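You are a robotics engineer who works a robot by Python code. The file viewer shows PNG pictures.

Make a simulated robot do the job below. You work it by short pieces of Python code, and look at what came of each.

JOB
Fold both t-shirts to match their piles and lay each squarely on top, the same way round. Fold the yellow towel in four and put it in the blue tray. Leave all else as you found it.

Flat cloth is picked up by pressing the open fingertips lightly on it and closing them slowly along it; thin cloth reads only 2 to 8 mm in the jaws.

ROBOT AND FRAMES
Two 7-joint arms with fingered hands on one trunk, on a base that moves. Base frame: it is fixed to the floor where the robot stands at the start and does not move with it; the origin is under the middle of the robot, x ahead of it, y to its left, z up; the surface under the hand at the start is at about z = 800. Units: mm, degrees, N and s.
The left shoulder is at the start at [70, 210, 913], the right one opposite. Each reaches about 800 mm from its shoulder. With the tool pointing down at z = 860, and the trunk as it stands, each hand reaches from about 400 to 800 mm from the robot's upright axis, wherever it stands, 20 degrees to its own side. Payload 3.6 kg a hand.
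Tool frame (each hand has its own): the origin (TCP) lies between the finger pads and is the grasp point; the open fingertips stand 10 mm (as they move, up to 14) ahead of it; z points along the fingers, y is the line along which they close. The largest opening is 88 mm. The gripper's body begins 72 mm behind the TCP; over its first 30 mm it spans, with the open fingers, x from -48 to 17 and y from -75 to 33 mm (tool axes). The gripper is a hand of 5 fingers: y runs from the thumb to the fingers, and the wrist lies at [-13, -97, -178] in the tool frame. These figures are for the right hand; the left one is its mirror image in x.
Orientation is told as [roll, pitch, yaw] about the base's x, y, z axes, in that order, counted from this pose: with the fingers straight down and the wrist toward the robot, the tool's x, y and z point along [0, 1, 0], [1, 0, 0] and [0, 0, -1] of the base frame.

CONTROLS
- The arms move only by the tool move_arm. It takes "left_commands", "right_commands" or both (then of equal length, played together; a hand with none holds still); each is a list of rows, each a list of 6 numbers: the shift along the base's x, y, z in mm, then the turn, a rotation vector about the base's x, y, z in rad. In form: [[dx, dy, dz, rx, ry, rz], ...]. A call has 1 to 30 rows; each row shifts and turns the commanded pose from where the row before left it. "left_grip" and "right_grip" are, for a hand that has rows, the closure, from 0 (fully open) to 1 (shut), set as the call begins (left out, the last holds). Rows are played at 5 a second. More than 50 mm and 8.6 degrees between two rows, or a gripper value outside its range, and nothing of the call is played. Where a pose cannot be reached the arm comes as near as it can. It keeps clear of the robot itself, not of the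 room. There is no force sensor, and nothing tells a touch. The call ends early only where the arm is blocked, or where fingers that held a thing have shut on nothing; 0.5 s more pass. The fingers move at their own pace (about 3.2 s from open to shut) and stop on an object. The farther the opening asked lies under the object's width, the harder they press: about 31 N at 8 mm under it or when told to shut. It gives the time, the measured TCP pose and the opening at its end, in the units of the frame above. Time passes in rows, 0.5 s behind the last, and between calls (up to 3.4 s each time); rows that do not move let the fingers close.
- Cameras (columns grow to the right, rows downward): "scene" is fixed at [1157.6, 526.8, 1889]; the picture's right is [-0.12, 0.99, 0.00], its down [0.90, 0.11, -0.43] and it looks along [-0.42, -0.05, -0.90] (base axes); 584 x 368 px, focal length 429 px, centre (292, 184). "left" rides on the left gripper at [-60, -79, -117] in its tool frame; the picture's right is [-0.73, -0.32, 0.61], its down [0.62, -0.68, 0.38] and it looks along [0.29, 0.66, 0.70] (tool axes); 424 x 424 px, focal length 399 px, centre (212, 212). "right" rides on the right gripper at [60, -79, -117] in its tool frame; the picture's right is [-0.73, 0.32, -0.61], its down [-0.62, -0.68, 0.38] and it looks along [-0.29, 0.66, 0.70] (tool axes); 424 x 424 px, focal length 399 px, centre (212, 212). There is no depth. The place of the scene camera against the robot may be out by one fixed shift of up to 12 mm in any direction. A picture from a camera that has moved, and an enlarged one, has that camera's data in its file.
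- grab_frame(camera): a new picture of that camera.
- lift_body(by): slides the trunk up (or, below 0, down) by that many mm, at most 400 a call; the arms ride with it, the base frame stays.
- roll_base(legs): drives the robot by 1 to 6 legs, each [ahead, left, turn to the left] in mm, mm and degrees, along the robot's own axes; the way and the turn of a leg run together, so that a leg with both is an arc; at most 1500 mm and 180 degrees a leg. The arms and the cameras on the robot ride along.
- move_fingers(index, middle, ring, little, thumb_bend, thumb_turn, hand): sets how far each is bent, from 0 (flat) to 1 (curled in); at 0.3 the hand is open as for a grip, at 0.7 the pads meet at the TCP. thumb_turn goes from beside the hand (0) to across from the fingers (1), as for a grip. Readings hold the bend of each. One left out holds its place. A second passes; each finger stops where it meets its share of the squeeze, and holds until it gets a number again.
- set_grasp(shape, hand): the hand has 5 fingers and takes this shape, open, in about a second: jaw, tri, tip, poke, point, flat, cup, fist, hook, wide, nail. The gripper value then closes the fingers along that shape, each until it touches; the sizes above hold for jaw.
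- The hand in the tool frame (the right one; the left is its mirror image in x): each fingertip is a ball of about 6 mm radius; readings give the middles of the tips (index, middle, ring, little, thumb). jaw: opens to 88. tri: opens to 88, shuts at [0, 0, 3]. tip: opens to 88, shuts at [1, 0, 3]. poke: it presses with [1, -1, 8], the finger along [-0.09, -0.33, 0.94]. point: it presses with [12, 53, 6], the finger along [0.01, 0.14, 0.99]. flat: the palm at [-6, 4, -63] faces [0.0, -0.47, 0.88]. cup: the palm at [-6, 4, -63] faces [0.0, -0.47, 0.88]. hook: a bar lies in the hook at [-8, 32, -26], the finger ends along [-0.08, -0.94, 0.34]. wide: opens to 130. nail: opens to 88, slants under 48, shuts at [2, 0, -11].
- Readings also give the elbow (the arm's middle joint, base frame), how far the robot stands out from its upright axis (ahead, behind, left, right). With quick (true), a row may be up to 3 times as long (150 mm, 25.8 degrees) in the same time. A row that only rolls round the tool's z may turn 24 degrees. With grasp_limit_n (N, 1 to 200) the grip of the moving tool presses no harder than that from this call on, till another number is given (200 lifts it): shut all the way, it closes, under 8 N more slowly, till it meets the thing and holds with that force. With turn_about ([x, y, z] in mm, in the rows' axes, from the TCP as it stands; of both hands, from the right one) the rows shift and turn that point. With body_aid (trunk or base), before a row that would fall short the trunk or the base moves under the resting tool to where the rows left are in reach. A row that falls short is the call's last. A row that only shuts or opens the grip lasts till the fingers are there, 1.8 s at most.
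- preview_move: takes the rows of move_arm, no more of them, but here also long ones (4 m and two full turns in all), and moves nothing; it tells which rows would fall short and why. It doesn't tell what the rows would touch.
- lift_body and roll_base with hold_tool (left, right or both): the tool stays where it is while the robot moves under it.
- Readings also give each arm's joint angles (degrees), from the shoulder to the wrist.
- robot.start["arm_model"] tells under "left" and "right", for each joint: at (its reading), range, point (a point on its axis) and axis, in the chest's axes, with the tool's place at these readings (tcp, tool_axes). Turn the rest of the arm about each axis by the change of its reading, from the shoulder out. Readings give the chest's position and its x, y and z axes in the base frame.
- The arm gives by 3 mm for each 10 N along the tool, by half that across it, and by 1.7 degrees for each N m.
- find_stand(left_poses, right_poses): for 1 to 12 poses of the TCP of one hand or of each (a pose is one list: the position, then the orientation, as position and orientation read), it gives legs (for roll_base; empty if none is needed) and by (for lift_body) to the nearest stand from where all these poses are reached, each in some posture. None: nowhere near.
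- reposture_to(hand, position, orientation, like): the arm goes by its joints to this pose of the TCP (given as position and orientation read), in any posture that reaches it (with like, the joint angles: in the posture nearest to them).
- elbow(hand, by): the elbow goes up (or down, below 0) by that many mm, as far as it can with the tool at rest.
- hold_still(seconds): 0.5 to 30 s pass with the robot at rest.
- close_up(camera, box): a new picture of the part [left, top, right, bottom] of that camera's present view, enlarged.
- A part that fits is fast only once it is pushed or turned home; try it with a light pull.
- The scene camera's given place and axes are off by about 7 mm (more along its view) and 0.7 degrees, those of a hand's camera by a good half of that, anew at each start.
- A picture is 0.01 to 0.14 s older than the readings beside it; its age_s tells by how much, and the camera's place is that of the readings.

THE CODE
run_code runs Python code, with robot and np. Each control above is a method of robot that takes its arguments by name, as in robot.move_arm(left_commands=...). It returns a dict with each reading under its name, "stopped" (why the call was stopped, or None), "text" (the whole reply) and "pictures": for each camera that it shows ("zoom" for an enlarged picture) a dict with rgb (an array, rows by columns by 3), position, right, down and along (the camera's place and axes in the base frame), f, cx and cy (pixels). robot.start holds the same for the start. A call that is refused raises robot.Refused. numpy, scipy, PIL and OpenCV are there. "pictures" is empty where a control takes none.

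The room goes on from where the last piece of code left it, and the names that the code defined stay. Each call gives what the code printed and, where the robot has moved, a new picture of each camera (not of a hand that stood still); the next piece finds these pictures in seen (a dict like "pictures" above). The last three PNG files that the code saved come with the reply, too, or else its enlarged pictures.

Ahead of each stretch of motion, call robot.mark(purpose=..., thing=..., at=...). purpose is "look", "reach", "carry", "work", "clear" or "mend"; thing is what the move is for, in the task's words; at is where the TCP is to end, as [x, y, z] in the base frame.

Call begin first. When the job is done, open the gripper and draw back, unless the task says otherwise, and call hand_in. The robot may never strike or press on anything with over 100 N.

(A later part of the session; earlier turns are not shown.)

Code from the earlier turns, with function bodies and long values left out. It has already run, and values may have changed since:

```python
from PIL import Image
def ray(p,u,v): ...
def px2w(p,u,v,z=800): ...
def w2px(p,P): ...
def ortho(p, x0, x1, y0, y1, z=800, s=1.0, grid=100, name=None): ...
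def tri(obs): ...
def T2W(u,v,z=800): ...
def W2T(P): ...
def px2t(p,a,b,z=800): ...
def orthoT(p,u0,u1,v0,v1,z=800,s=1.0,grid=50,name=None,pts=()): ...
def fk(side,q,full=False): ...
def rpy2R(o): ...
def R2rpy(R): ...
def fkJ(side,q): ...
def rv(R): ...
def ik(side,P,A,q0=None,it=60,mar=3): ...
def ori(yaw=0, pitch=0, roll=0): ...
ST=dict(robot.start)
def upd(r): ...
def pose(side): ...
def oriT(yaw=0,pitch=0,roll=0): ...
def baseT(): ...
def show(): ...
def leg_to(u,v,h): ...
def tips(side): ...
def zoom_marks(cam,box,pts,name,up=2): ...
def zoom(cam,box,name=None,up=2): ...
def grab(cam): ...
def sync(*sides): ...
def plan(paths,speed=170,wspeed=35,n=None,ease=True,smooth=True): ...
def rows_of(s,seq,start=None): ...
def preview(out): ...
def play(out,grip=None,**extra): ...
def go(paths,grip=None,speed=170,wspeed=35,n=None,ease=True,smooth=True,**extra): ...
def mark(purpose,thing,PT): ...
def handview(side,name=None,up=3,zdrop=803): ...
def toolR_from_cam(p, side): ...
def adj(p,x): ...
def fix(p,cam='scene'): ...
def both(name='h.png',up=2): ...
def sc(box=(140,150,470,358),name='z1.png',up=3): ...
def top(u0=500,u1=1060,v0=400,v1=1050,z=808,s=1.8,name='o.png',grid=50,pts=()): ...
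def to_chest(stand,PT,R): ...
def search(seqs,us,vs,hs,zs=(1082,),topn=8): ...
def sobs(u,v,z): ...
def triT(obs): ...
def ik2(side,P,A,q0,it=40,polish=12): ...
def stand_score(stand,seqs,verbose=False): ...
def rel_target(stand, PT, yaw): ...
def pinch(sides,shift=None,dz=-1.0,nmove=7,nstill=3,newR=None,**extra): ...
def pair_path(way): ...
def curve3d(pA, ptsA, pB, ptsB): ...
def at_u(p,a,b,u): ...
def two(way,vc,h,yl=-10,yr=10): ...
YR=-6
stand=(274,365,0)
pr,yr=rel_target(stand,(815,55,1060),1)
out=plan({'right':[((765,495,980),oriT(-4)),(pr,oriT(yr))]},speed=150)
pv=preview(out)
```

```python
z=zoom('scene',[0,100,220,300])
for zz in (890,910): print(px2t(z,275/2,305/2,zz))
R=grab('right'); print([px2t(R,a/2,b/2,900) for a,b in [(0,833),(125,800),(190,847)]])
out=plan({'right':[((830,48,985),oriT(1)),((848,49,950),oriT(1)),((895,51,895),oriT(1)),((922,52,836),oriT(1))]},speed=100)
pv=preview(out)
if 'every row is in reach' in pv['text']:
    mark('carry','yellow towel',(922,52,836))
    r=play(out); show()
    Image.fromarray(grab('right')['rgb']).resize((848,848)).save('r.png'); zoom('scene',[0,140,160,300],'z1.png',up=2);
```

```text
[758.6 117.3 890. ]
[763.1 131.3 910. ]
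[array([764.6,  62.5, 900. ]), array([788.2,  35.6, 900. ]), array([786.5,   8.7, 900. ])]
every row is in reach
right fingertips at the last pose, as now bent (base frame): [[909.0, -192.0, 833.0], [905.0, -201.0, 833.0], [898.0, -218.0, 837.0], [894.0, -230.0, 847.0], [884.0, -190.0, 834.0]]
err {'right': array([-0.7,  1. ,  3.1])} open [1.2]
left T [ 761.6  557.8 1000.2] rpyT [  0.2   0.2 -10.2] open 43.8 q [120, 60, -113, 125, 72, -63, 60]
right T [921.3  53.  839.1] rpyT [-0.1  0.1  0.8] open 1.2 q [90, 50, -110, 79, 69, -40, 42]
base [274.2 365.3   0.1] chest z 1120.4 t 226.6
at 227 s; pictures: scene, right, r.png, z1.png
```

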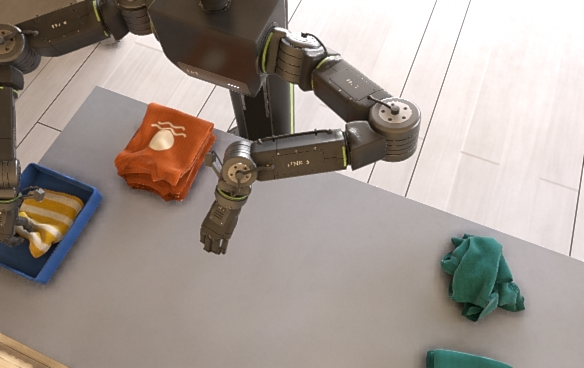

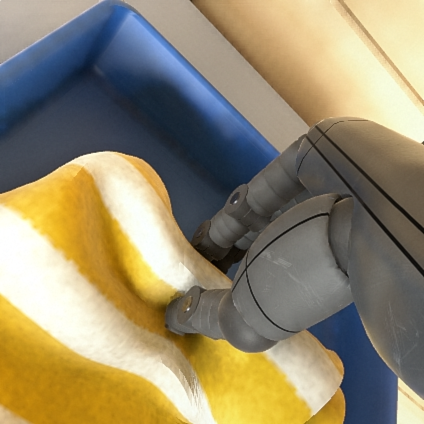

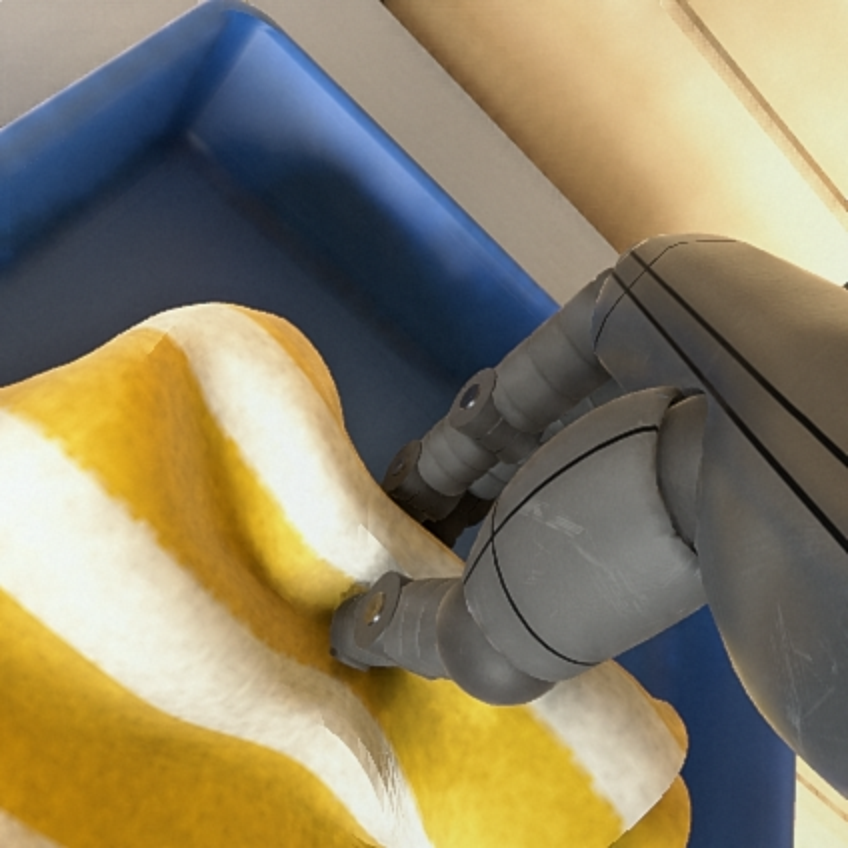

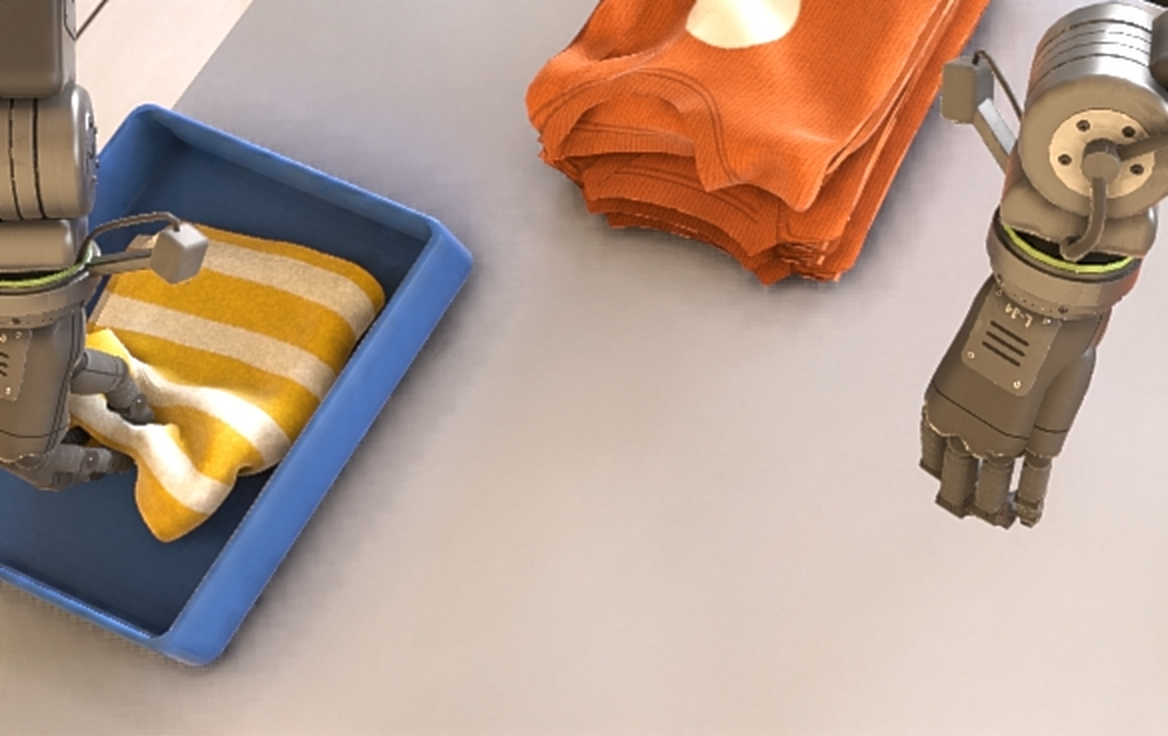

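```python
mark('clear','yellow towel',(900,110,1000))
r=go({'right':[((950,53,834),oriT(1,-3))]},grip={'right':0.5},n=9,ease=False)
r=go({'right':[((948,56,880),oriT(1,0)),((860,150,1010),oriT(5,0))]},speed=150); show()
Image.fromarray(grab('right')['rgb']).resize((848,848)).save('r.png'); z=zoom('scene',[0,140,160,300],'z1.png',up=2);
orthoT(z,700,1050,-100,220,z=822,s=2.5,grid=20,name='o1.png');
```

```text
err {'right': array([-0.9,  1.6,  1.5])} open [43.2]
err {'right': array([-0.2,  1.2,  0.7])} open [43.6]
left T [762.2 557.8 999.8] rpyT [  0.2   0.2 -10.2] open 43.8 q [120, 60, -113, 125, 72, -63, 60]
right T [ 859.8  151.2 1010.7] rpyT [-0.3 -0.3  4.9] open 43.6 q [110, 53, -103, 103, 74, -64, 51]
base [274.2 365.3   0.1] chest z 1121.4 t 231.4
at 231 s; pictures: scene, right, r.png, z1.png, o1.png
```

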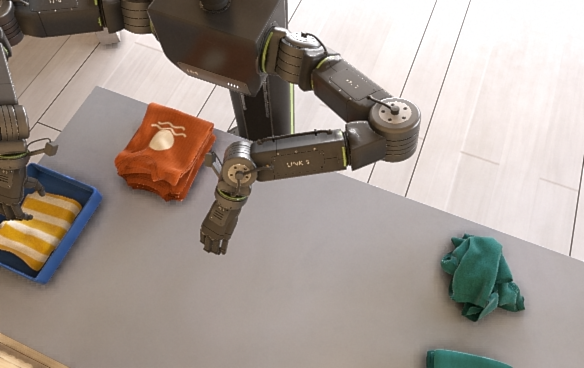

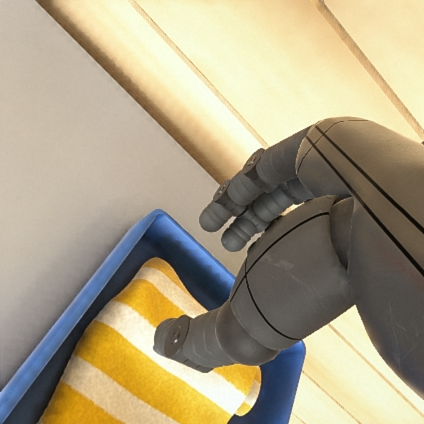

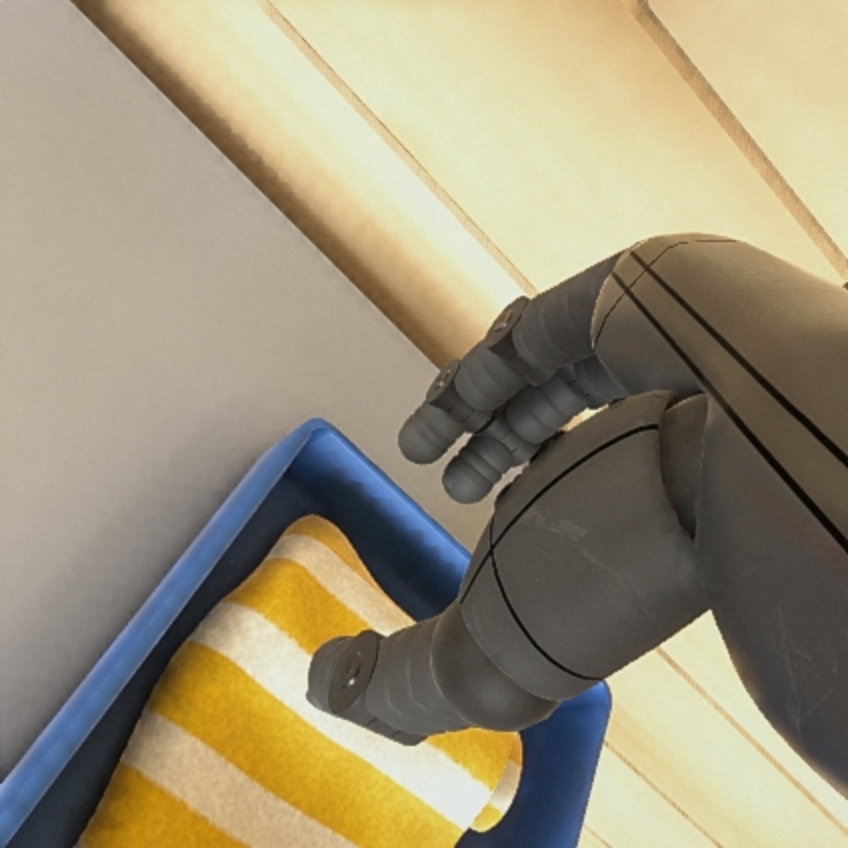

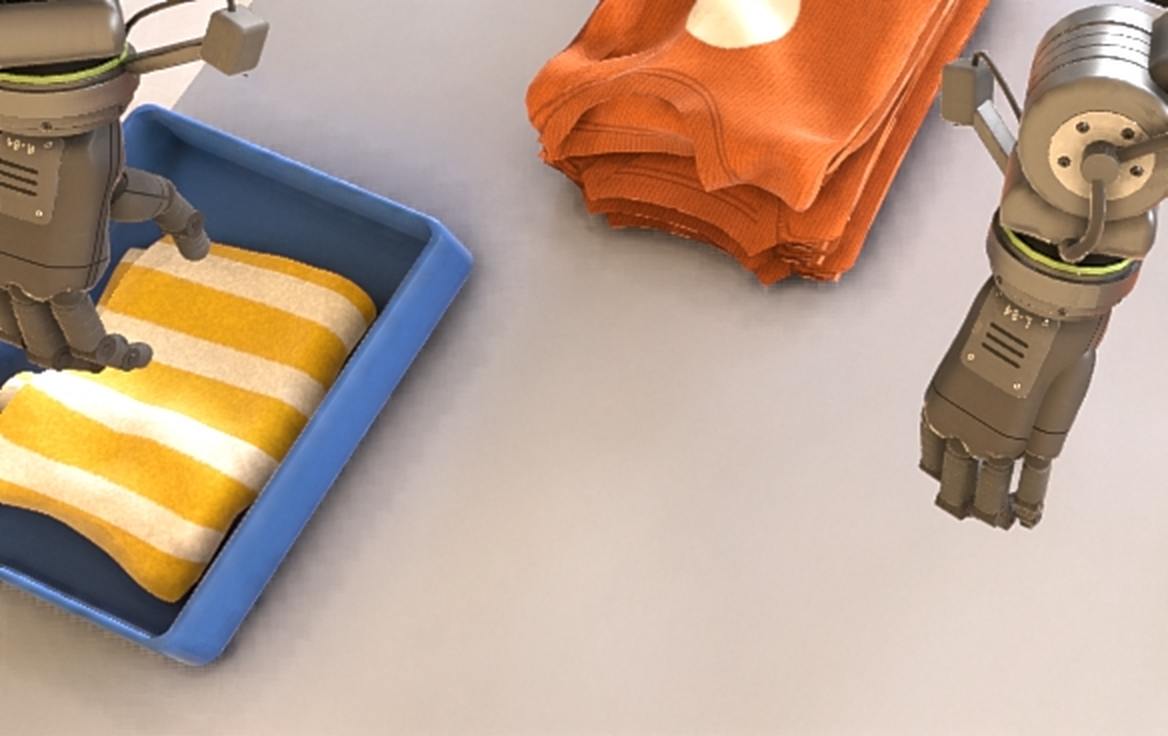

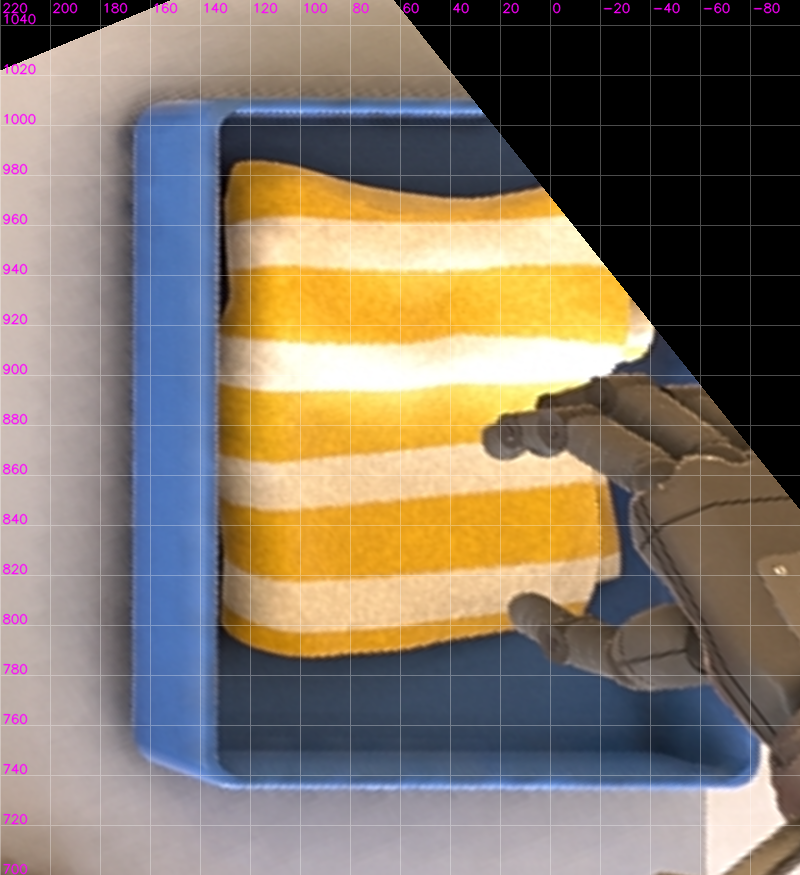

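```python
g2=zoom('scene',[432,228,530,326],'z1.png',up=3)
mark('reach','green t-shirt',(540,1330,1000))
r=upd(robot.roll_base(legs=[leg_to(40,1140,0)])); sync(); show()
Lg=grab('left'); Rg=grab('right'); both(up=2)
```

```text
left T [ 524.9 1344.7  999.9] rpyT [ 0.2  0.2 -9.7] open 43.8 q [120, 60, -113, 125, 72, -63, 60]
right T [ 625.4  939.3 1010.9] rpyT [-0.2 -0.2  5.4] open 43.6 q [110, 52, -103, 103, 74, -64, 51]
base [  43.  1144.1    0.7] chest z 1121.4 t 236.2
at 236 s; pictures: scene, right, left, z1.png, h.png
```

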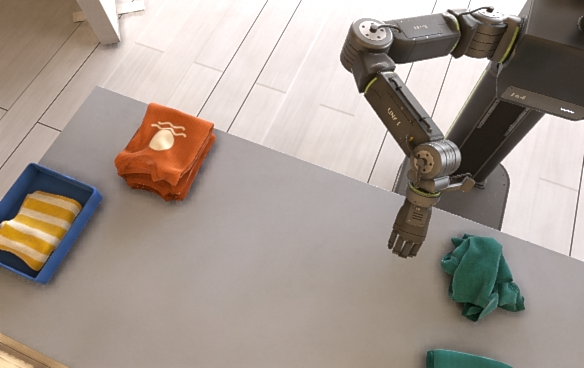

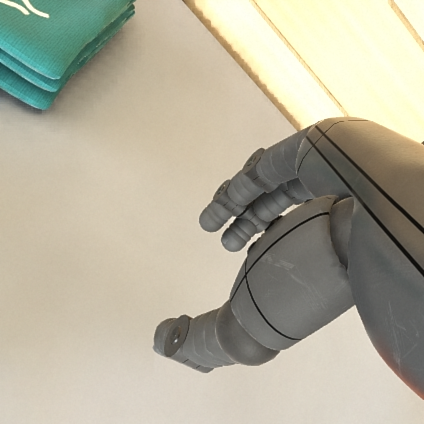

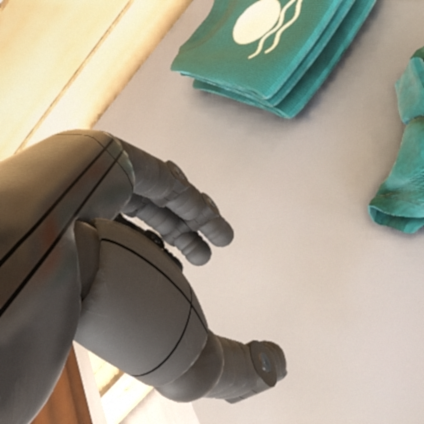

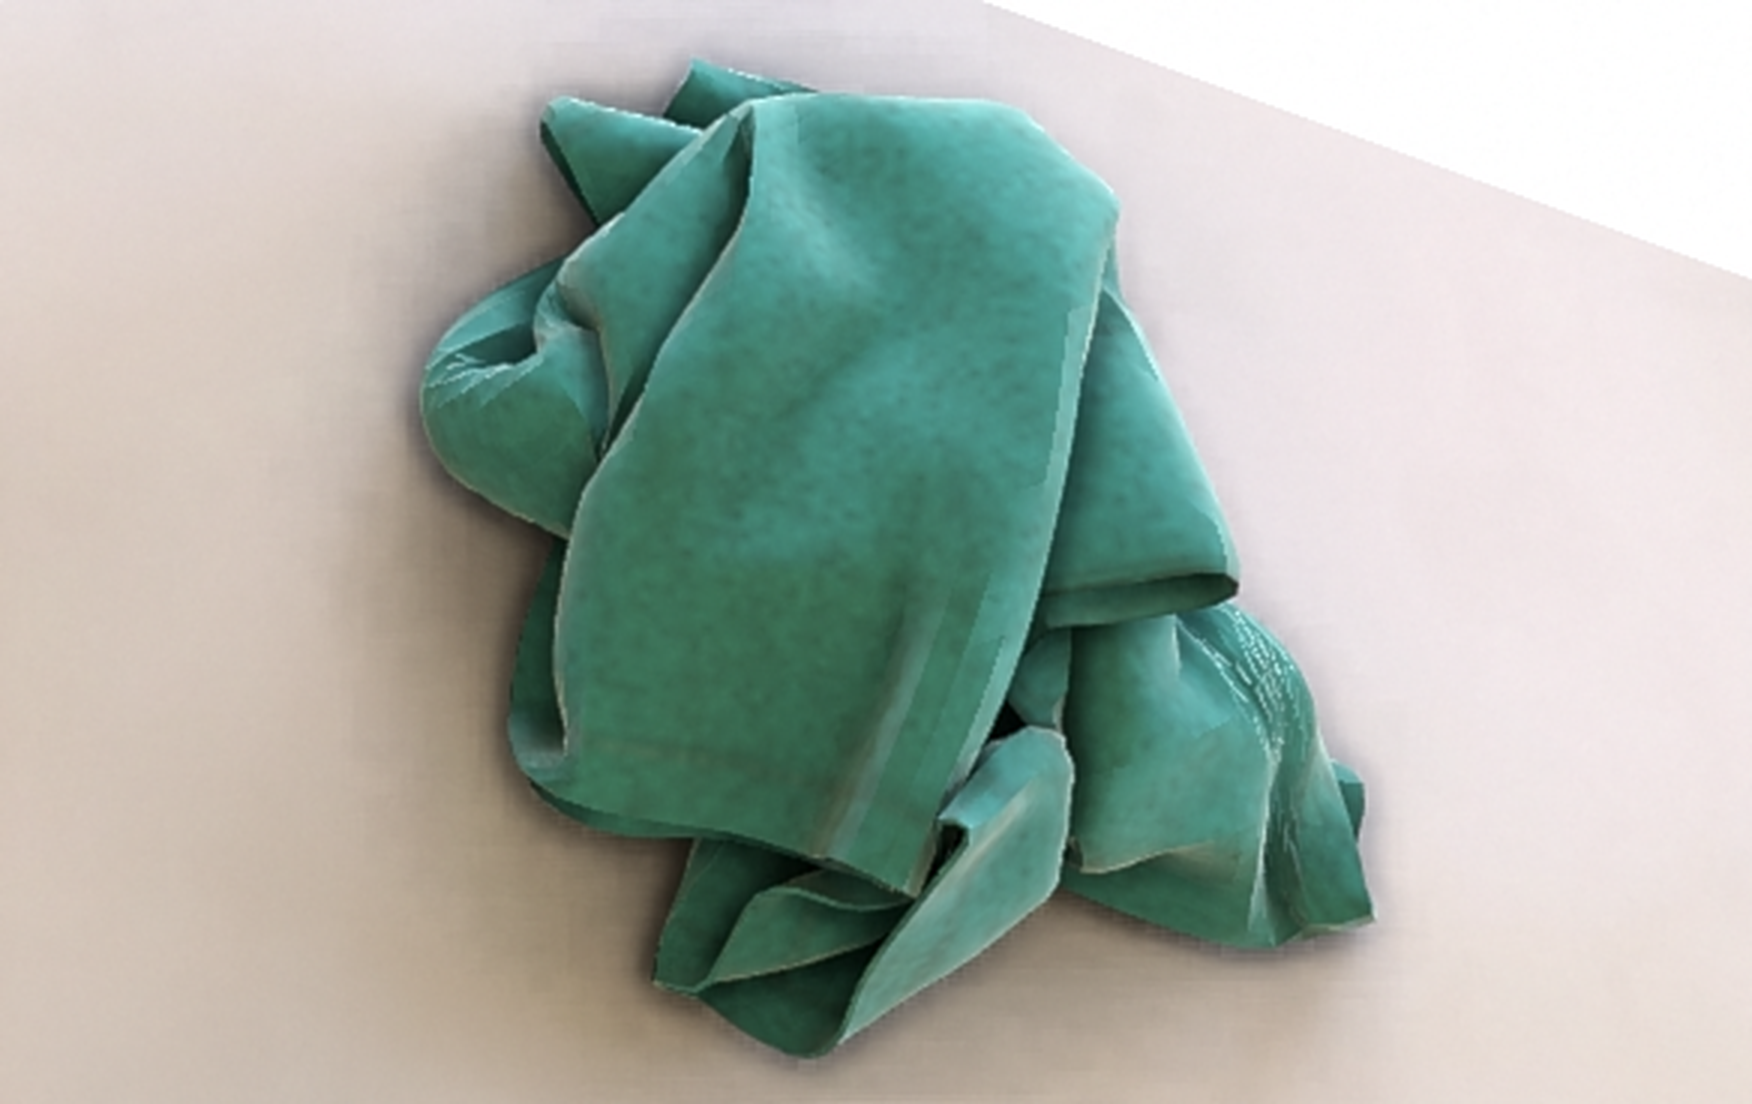

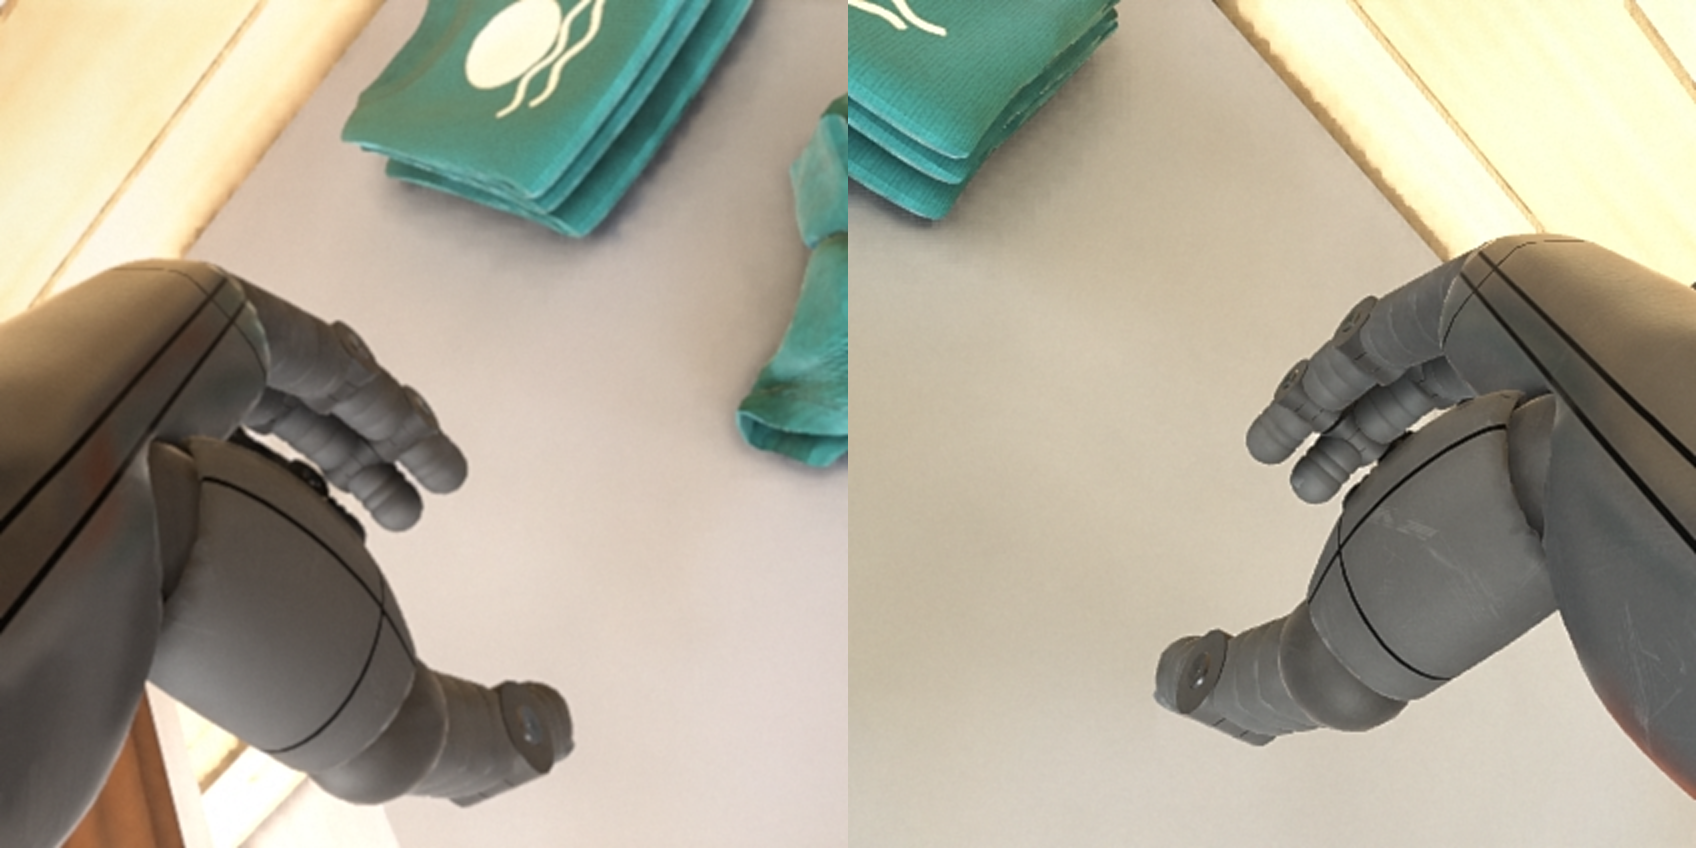

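```python
print('table left edge',px2t(Lg,400/2,845/2),px2t(Lg,385/2,805/2))
print('door foot',px2t(Lg,205/2,800/2,0),px2t(Lg,250/2,745/2,0),px2t(Lg,215/2,845/2,0))
zl=zoom('left',[160,0,390,130],'l.png'); zr2=zoom('right',[0,0,145,120],'r.png')
zs=zoom('scene',[415,330,525,368],'z1.png',up=3)
```

```text
table left edge [ 589.4 1514.   800. ] [ 608.8 1512.5  800. ]
door foot [1312.8 2411.5    0. ] [1324.9 2261.7    0. ] [1221.3 2417.9    0. ]
at 236 s; pictures: l.png, r.png, z1.png
```

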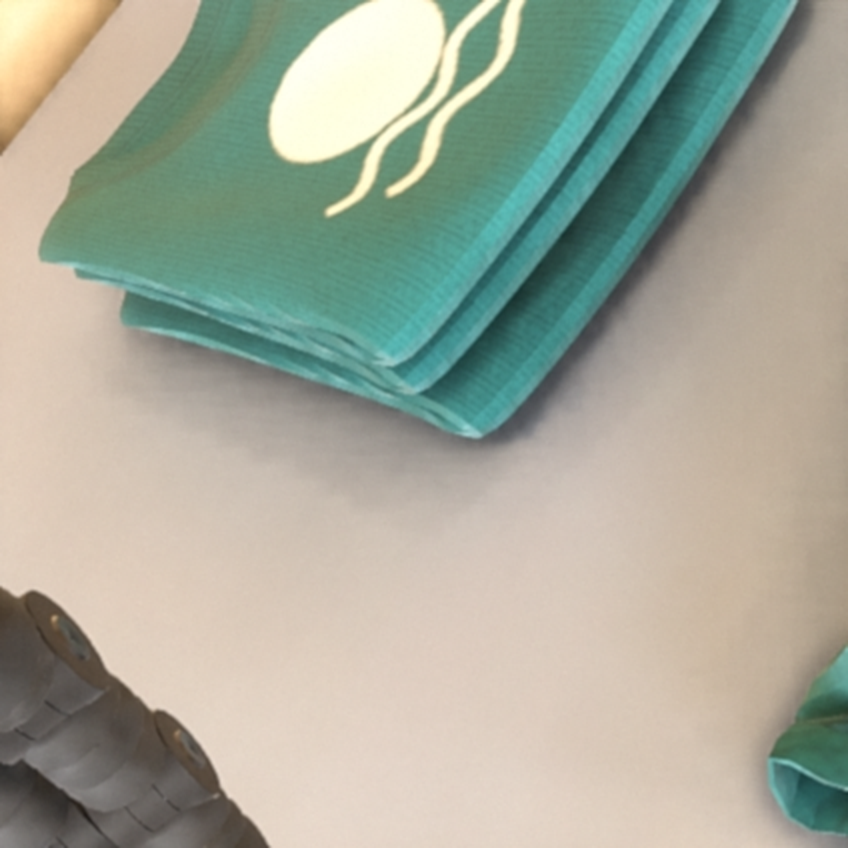

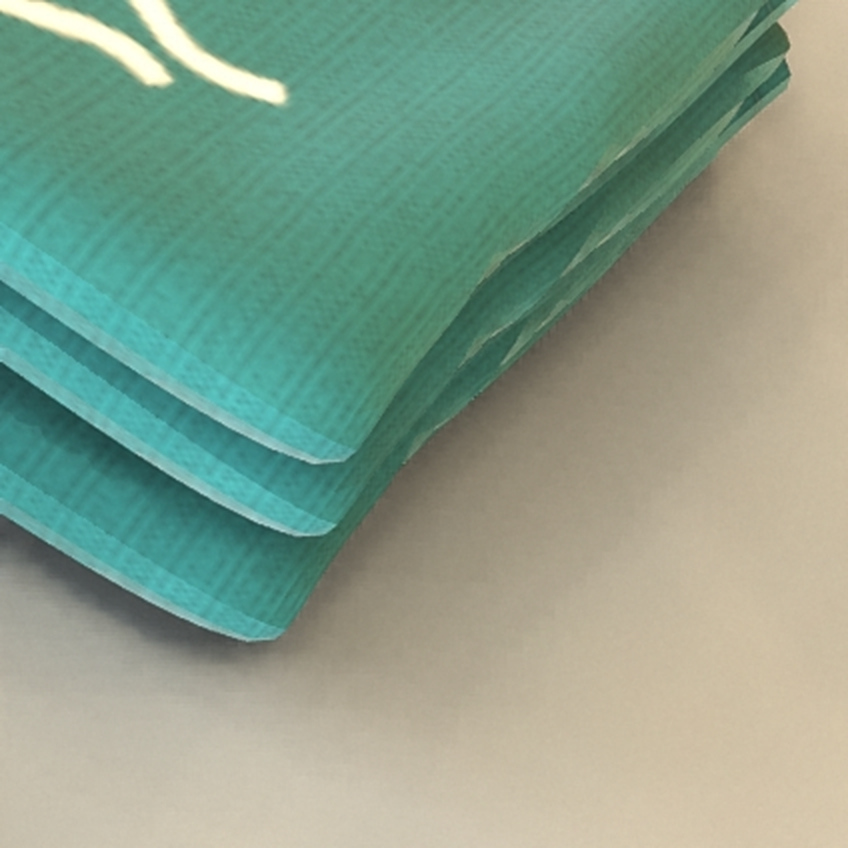

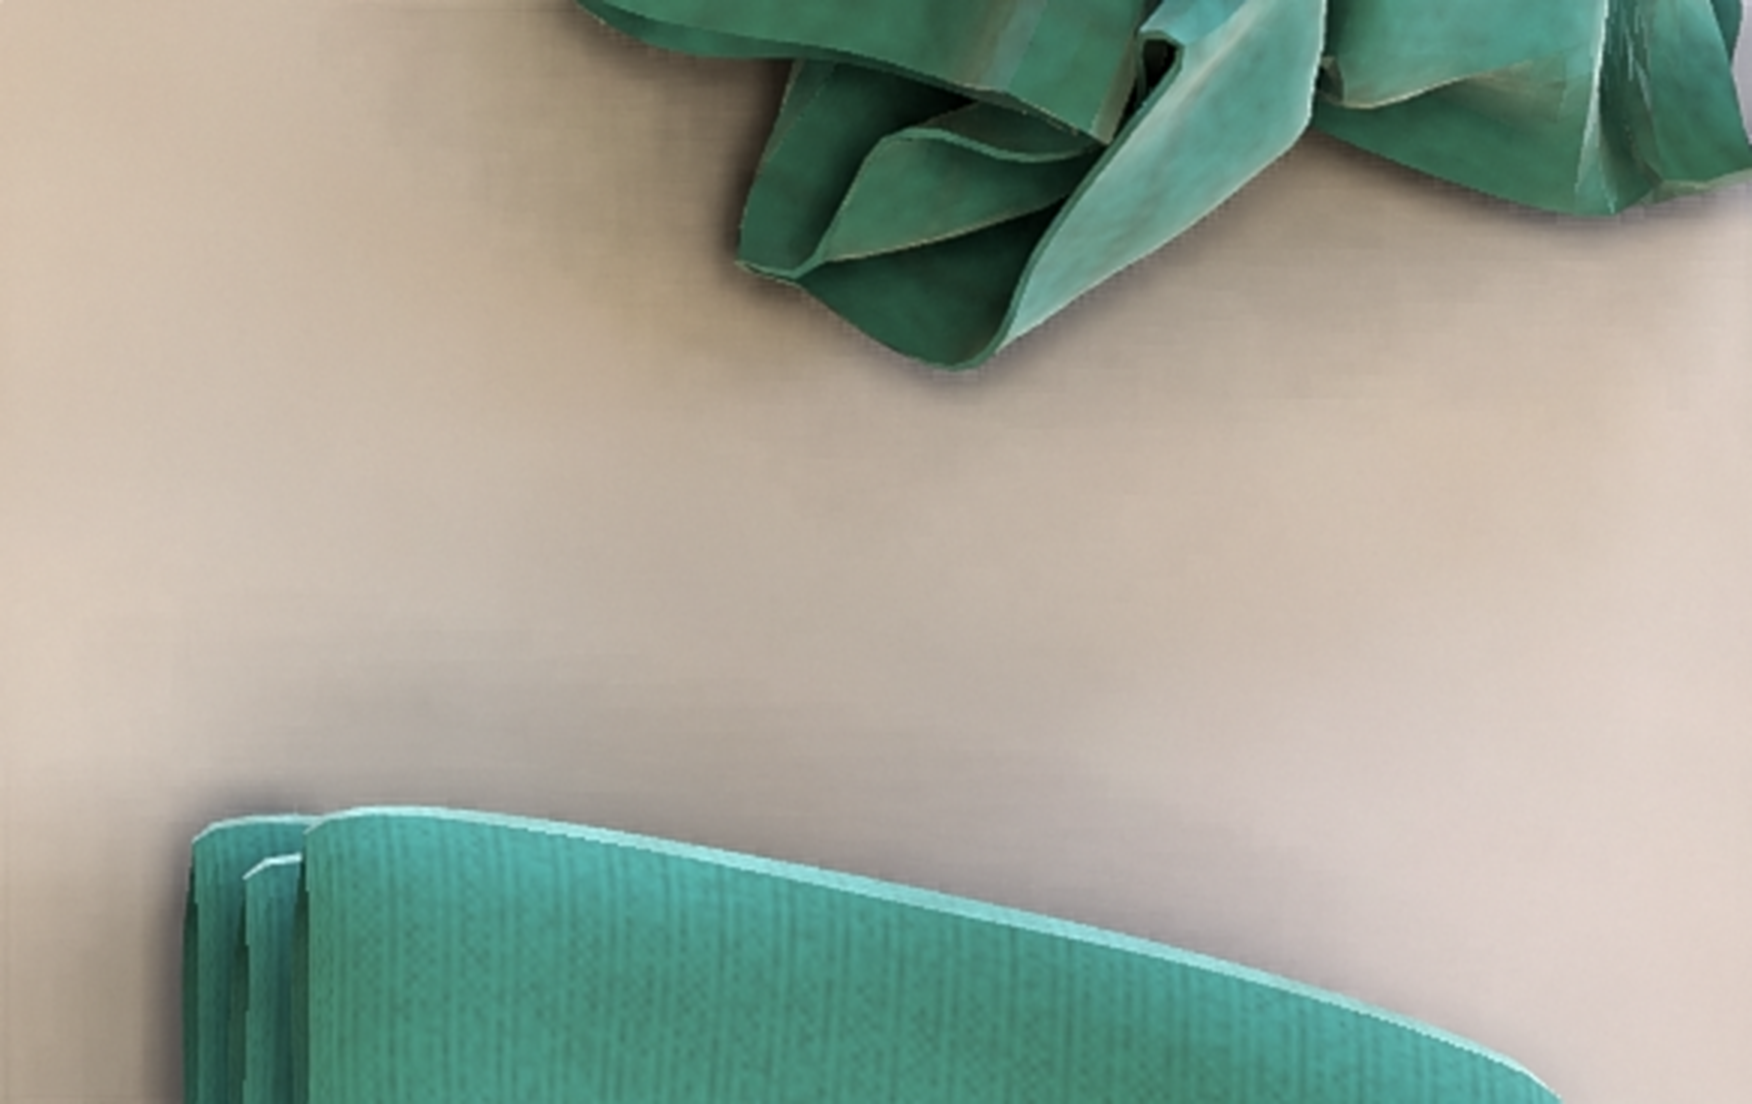

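```python
zl2=zoom('left',[344,140,424,240],'l.png')
za=zoom('scene',[440,272,500,324],'z1.png',up=3)
zb=zoom('scene',[470,255,530,316],'z2.png',up=3)
```

```text
at 236 s; pictures: l.png, z1.png, z2.png
```

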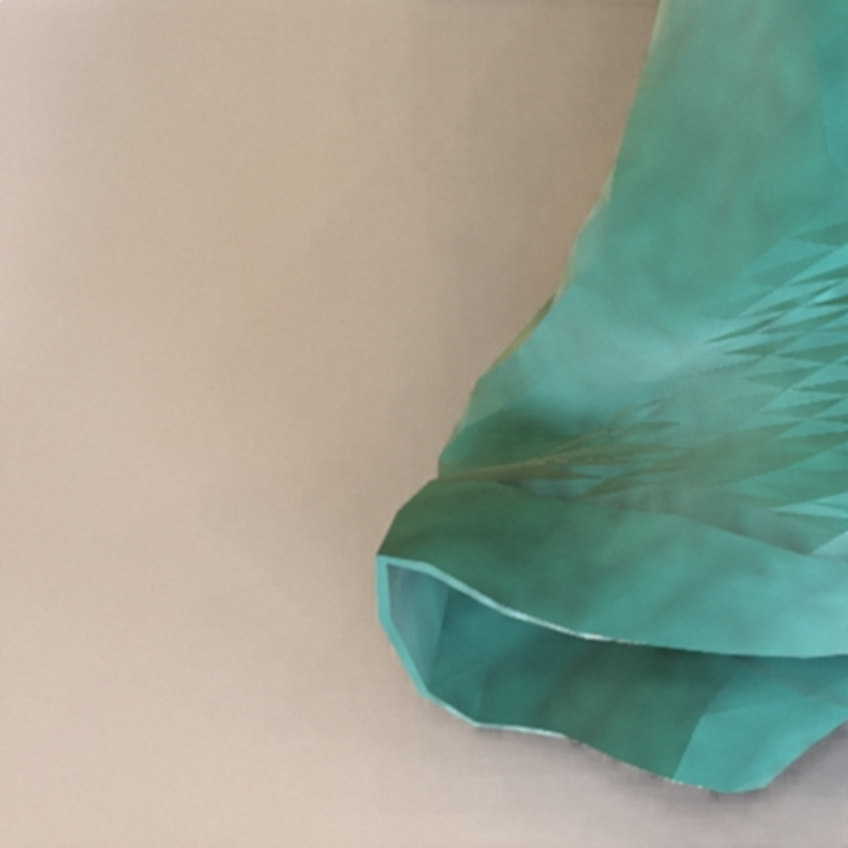

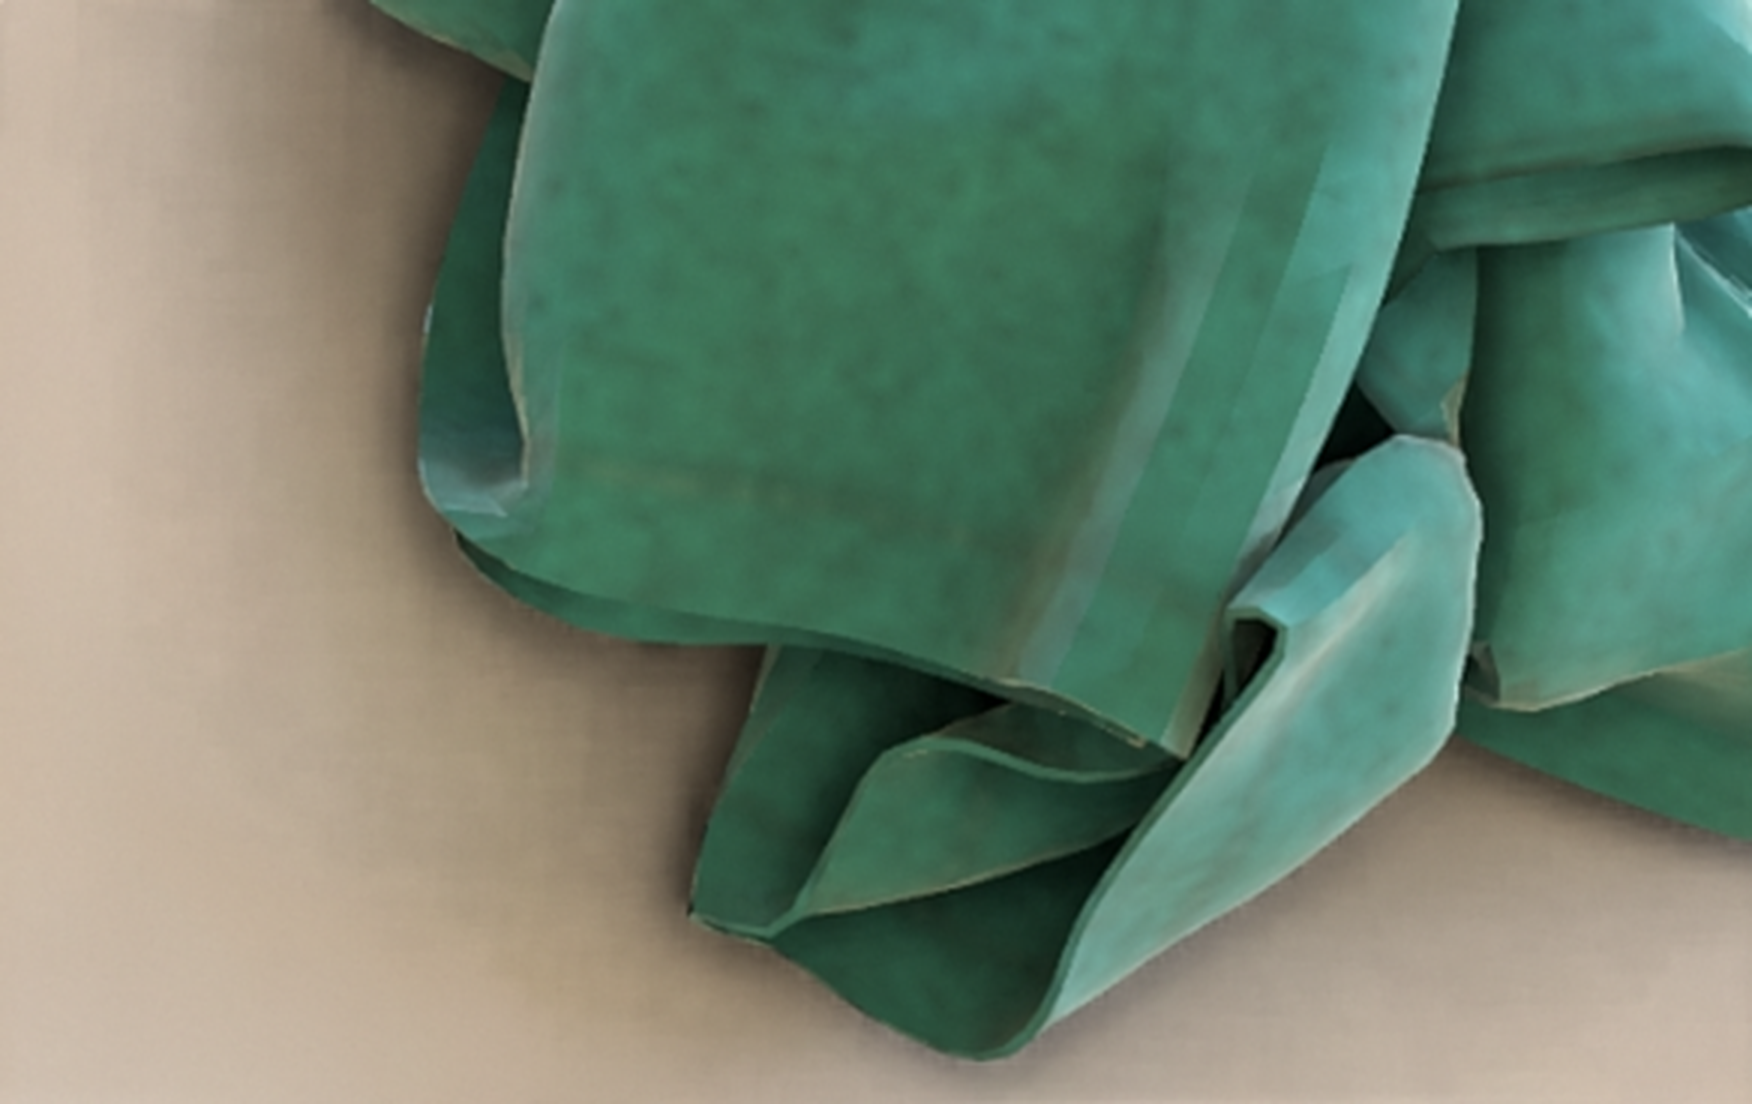

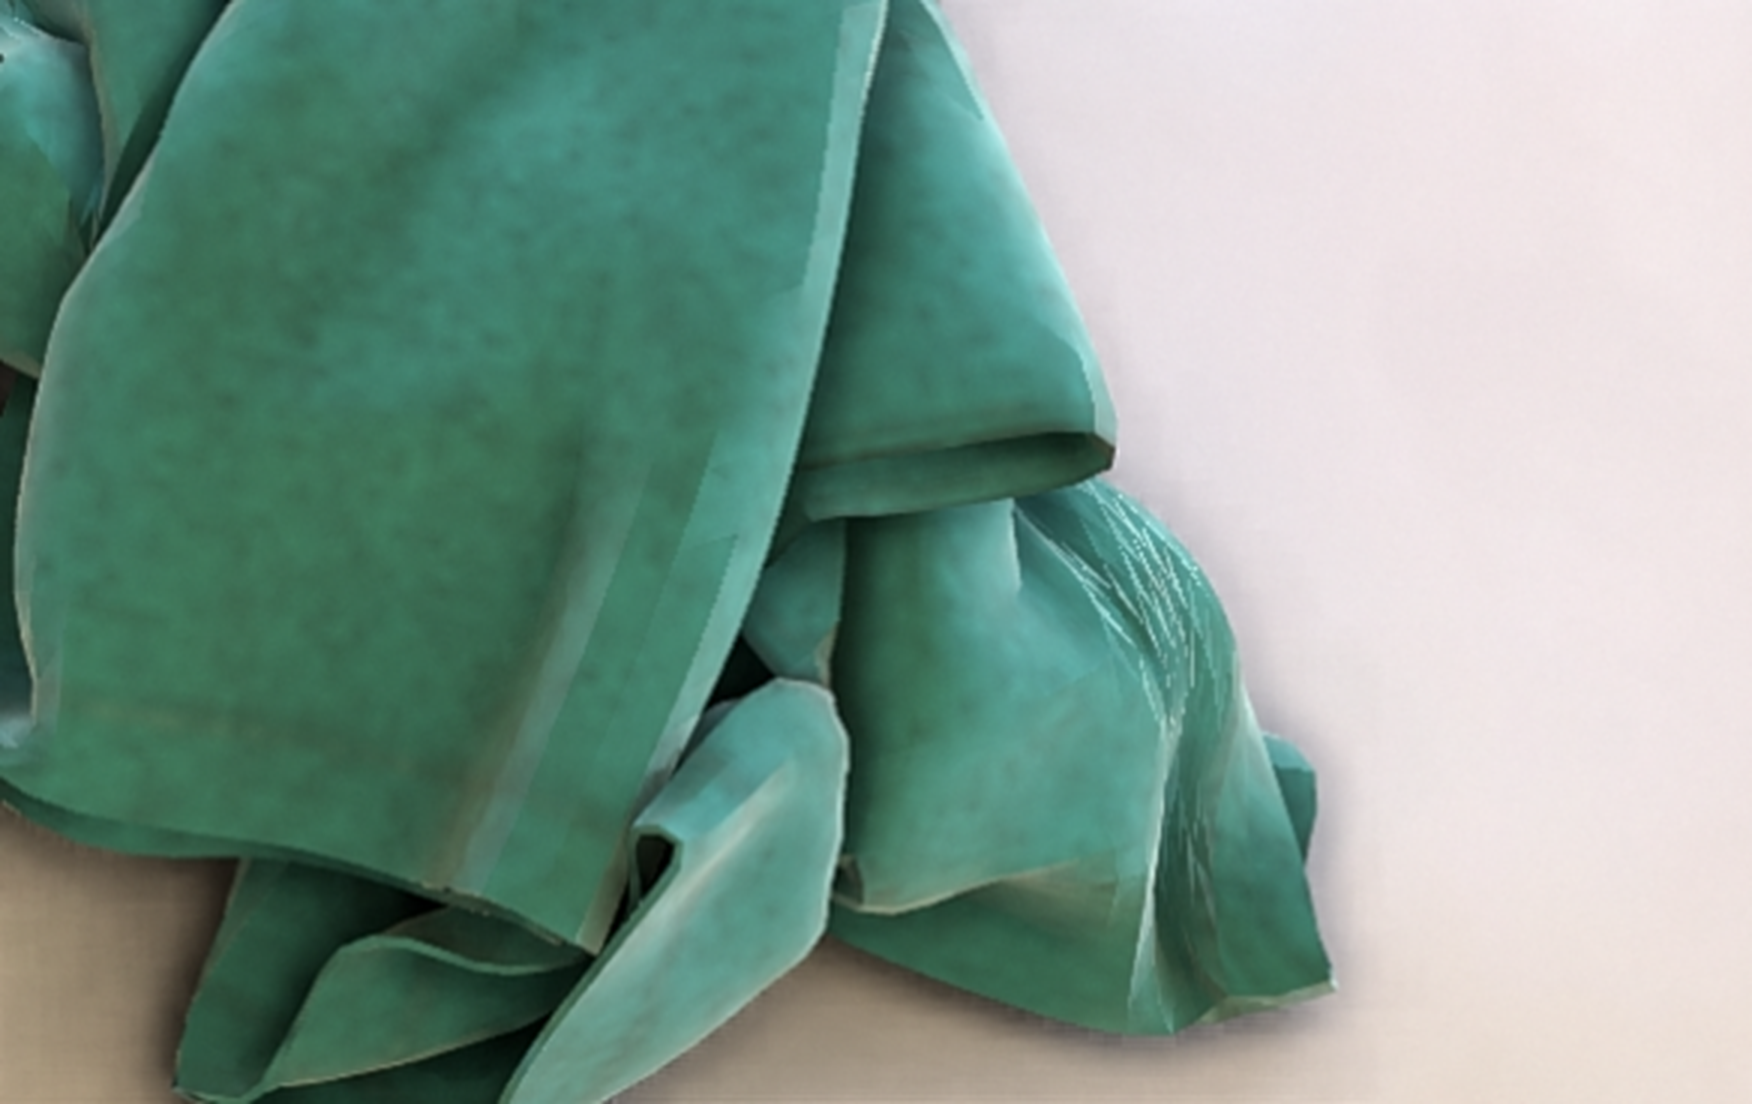

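```python
for zz in (810,830,850,870): print(zz,'c1',px2t(za,1190/3,755/3,zz))
print('c2',px2t(za,690/3,912/3,803))
orthoT(g2,440,740,1020,1320,z=835,s=3.4,grid=20,name='o.png');
out=plan({'left':[((600,1215,950),oriT(-25,0))],'right':[((660,1040,930),oriT(35,0))]},speed=150)
pv=preview(out)
if 'every row is in reach' in pv['text']:
    mark('reach','green t-shirt',(600,1215,950))
    r=play(out,grip={'left':0.55,'right':0.55}); show()
    Lh=grab('left'); Rh=grab('right'); both()
```

```text
810 c1 [ 642.7 1183.3  810. ]
830 c1 [ 648.9 1176.4  830. ]
850 c1 [ 655.2 1169.6  850. ]
870 c1 [ 661.4 1162.8  870. ]
c2 [ 679.9 1136.2  803. ]
every row is in reach
left fingertips at the last pose, as now bent (base frame): [[921.0, 988.0, 947.0], [930.0, 999.0, 947.0], [939.0, 1009.0, 950.0], [949.0, 1018.0, 960.0], [881.0, 1029.0, 948.0]]
right fingertips at the last pose, as now bent (base frame): [[938.0, 840.0, 927.0], [943.0, 826.0, 927.0], [948.0, 813.0, 930.0], [954.0, 802.0, 940.0], [887.0, 816.0, 927.0]]
err {'left': array([-0.1, -0.4, -0.2]), 'right': array([ 0.2, -0.4, -0.6])} open [39.4, 39.6]
left T [ 599.9 1214.6  949.8] rpyT [ -0.1   0.  -25.2] open 39.4 q [108, 34, -111, 104, 72, -50, 54]
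right T [ 660.2 1039.6  929.4] rpyT [ 0.1  0.1 35.1] open 39.6 q [96, 38, -101, 87, 84, -47, 19]
base [  43.  1144.1    0.7] chest z 1121.0 t 238.4
at 238 s; pictures: scene, right, left, o.png, h.png
```

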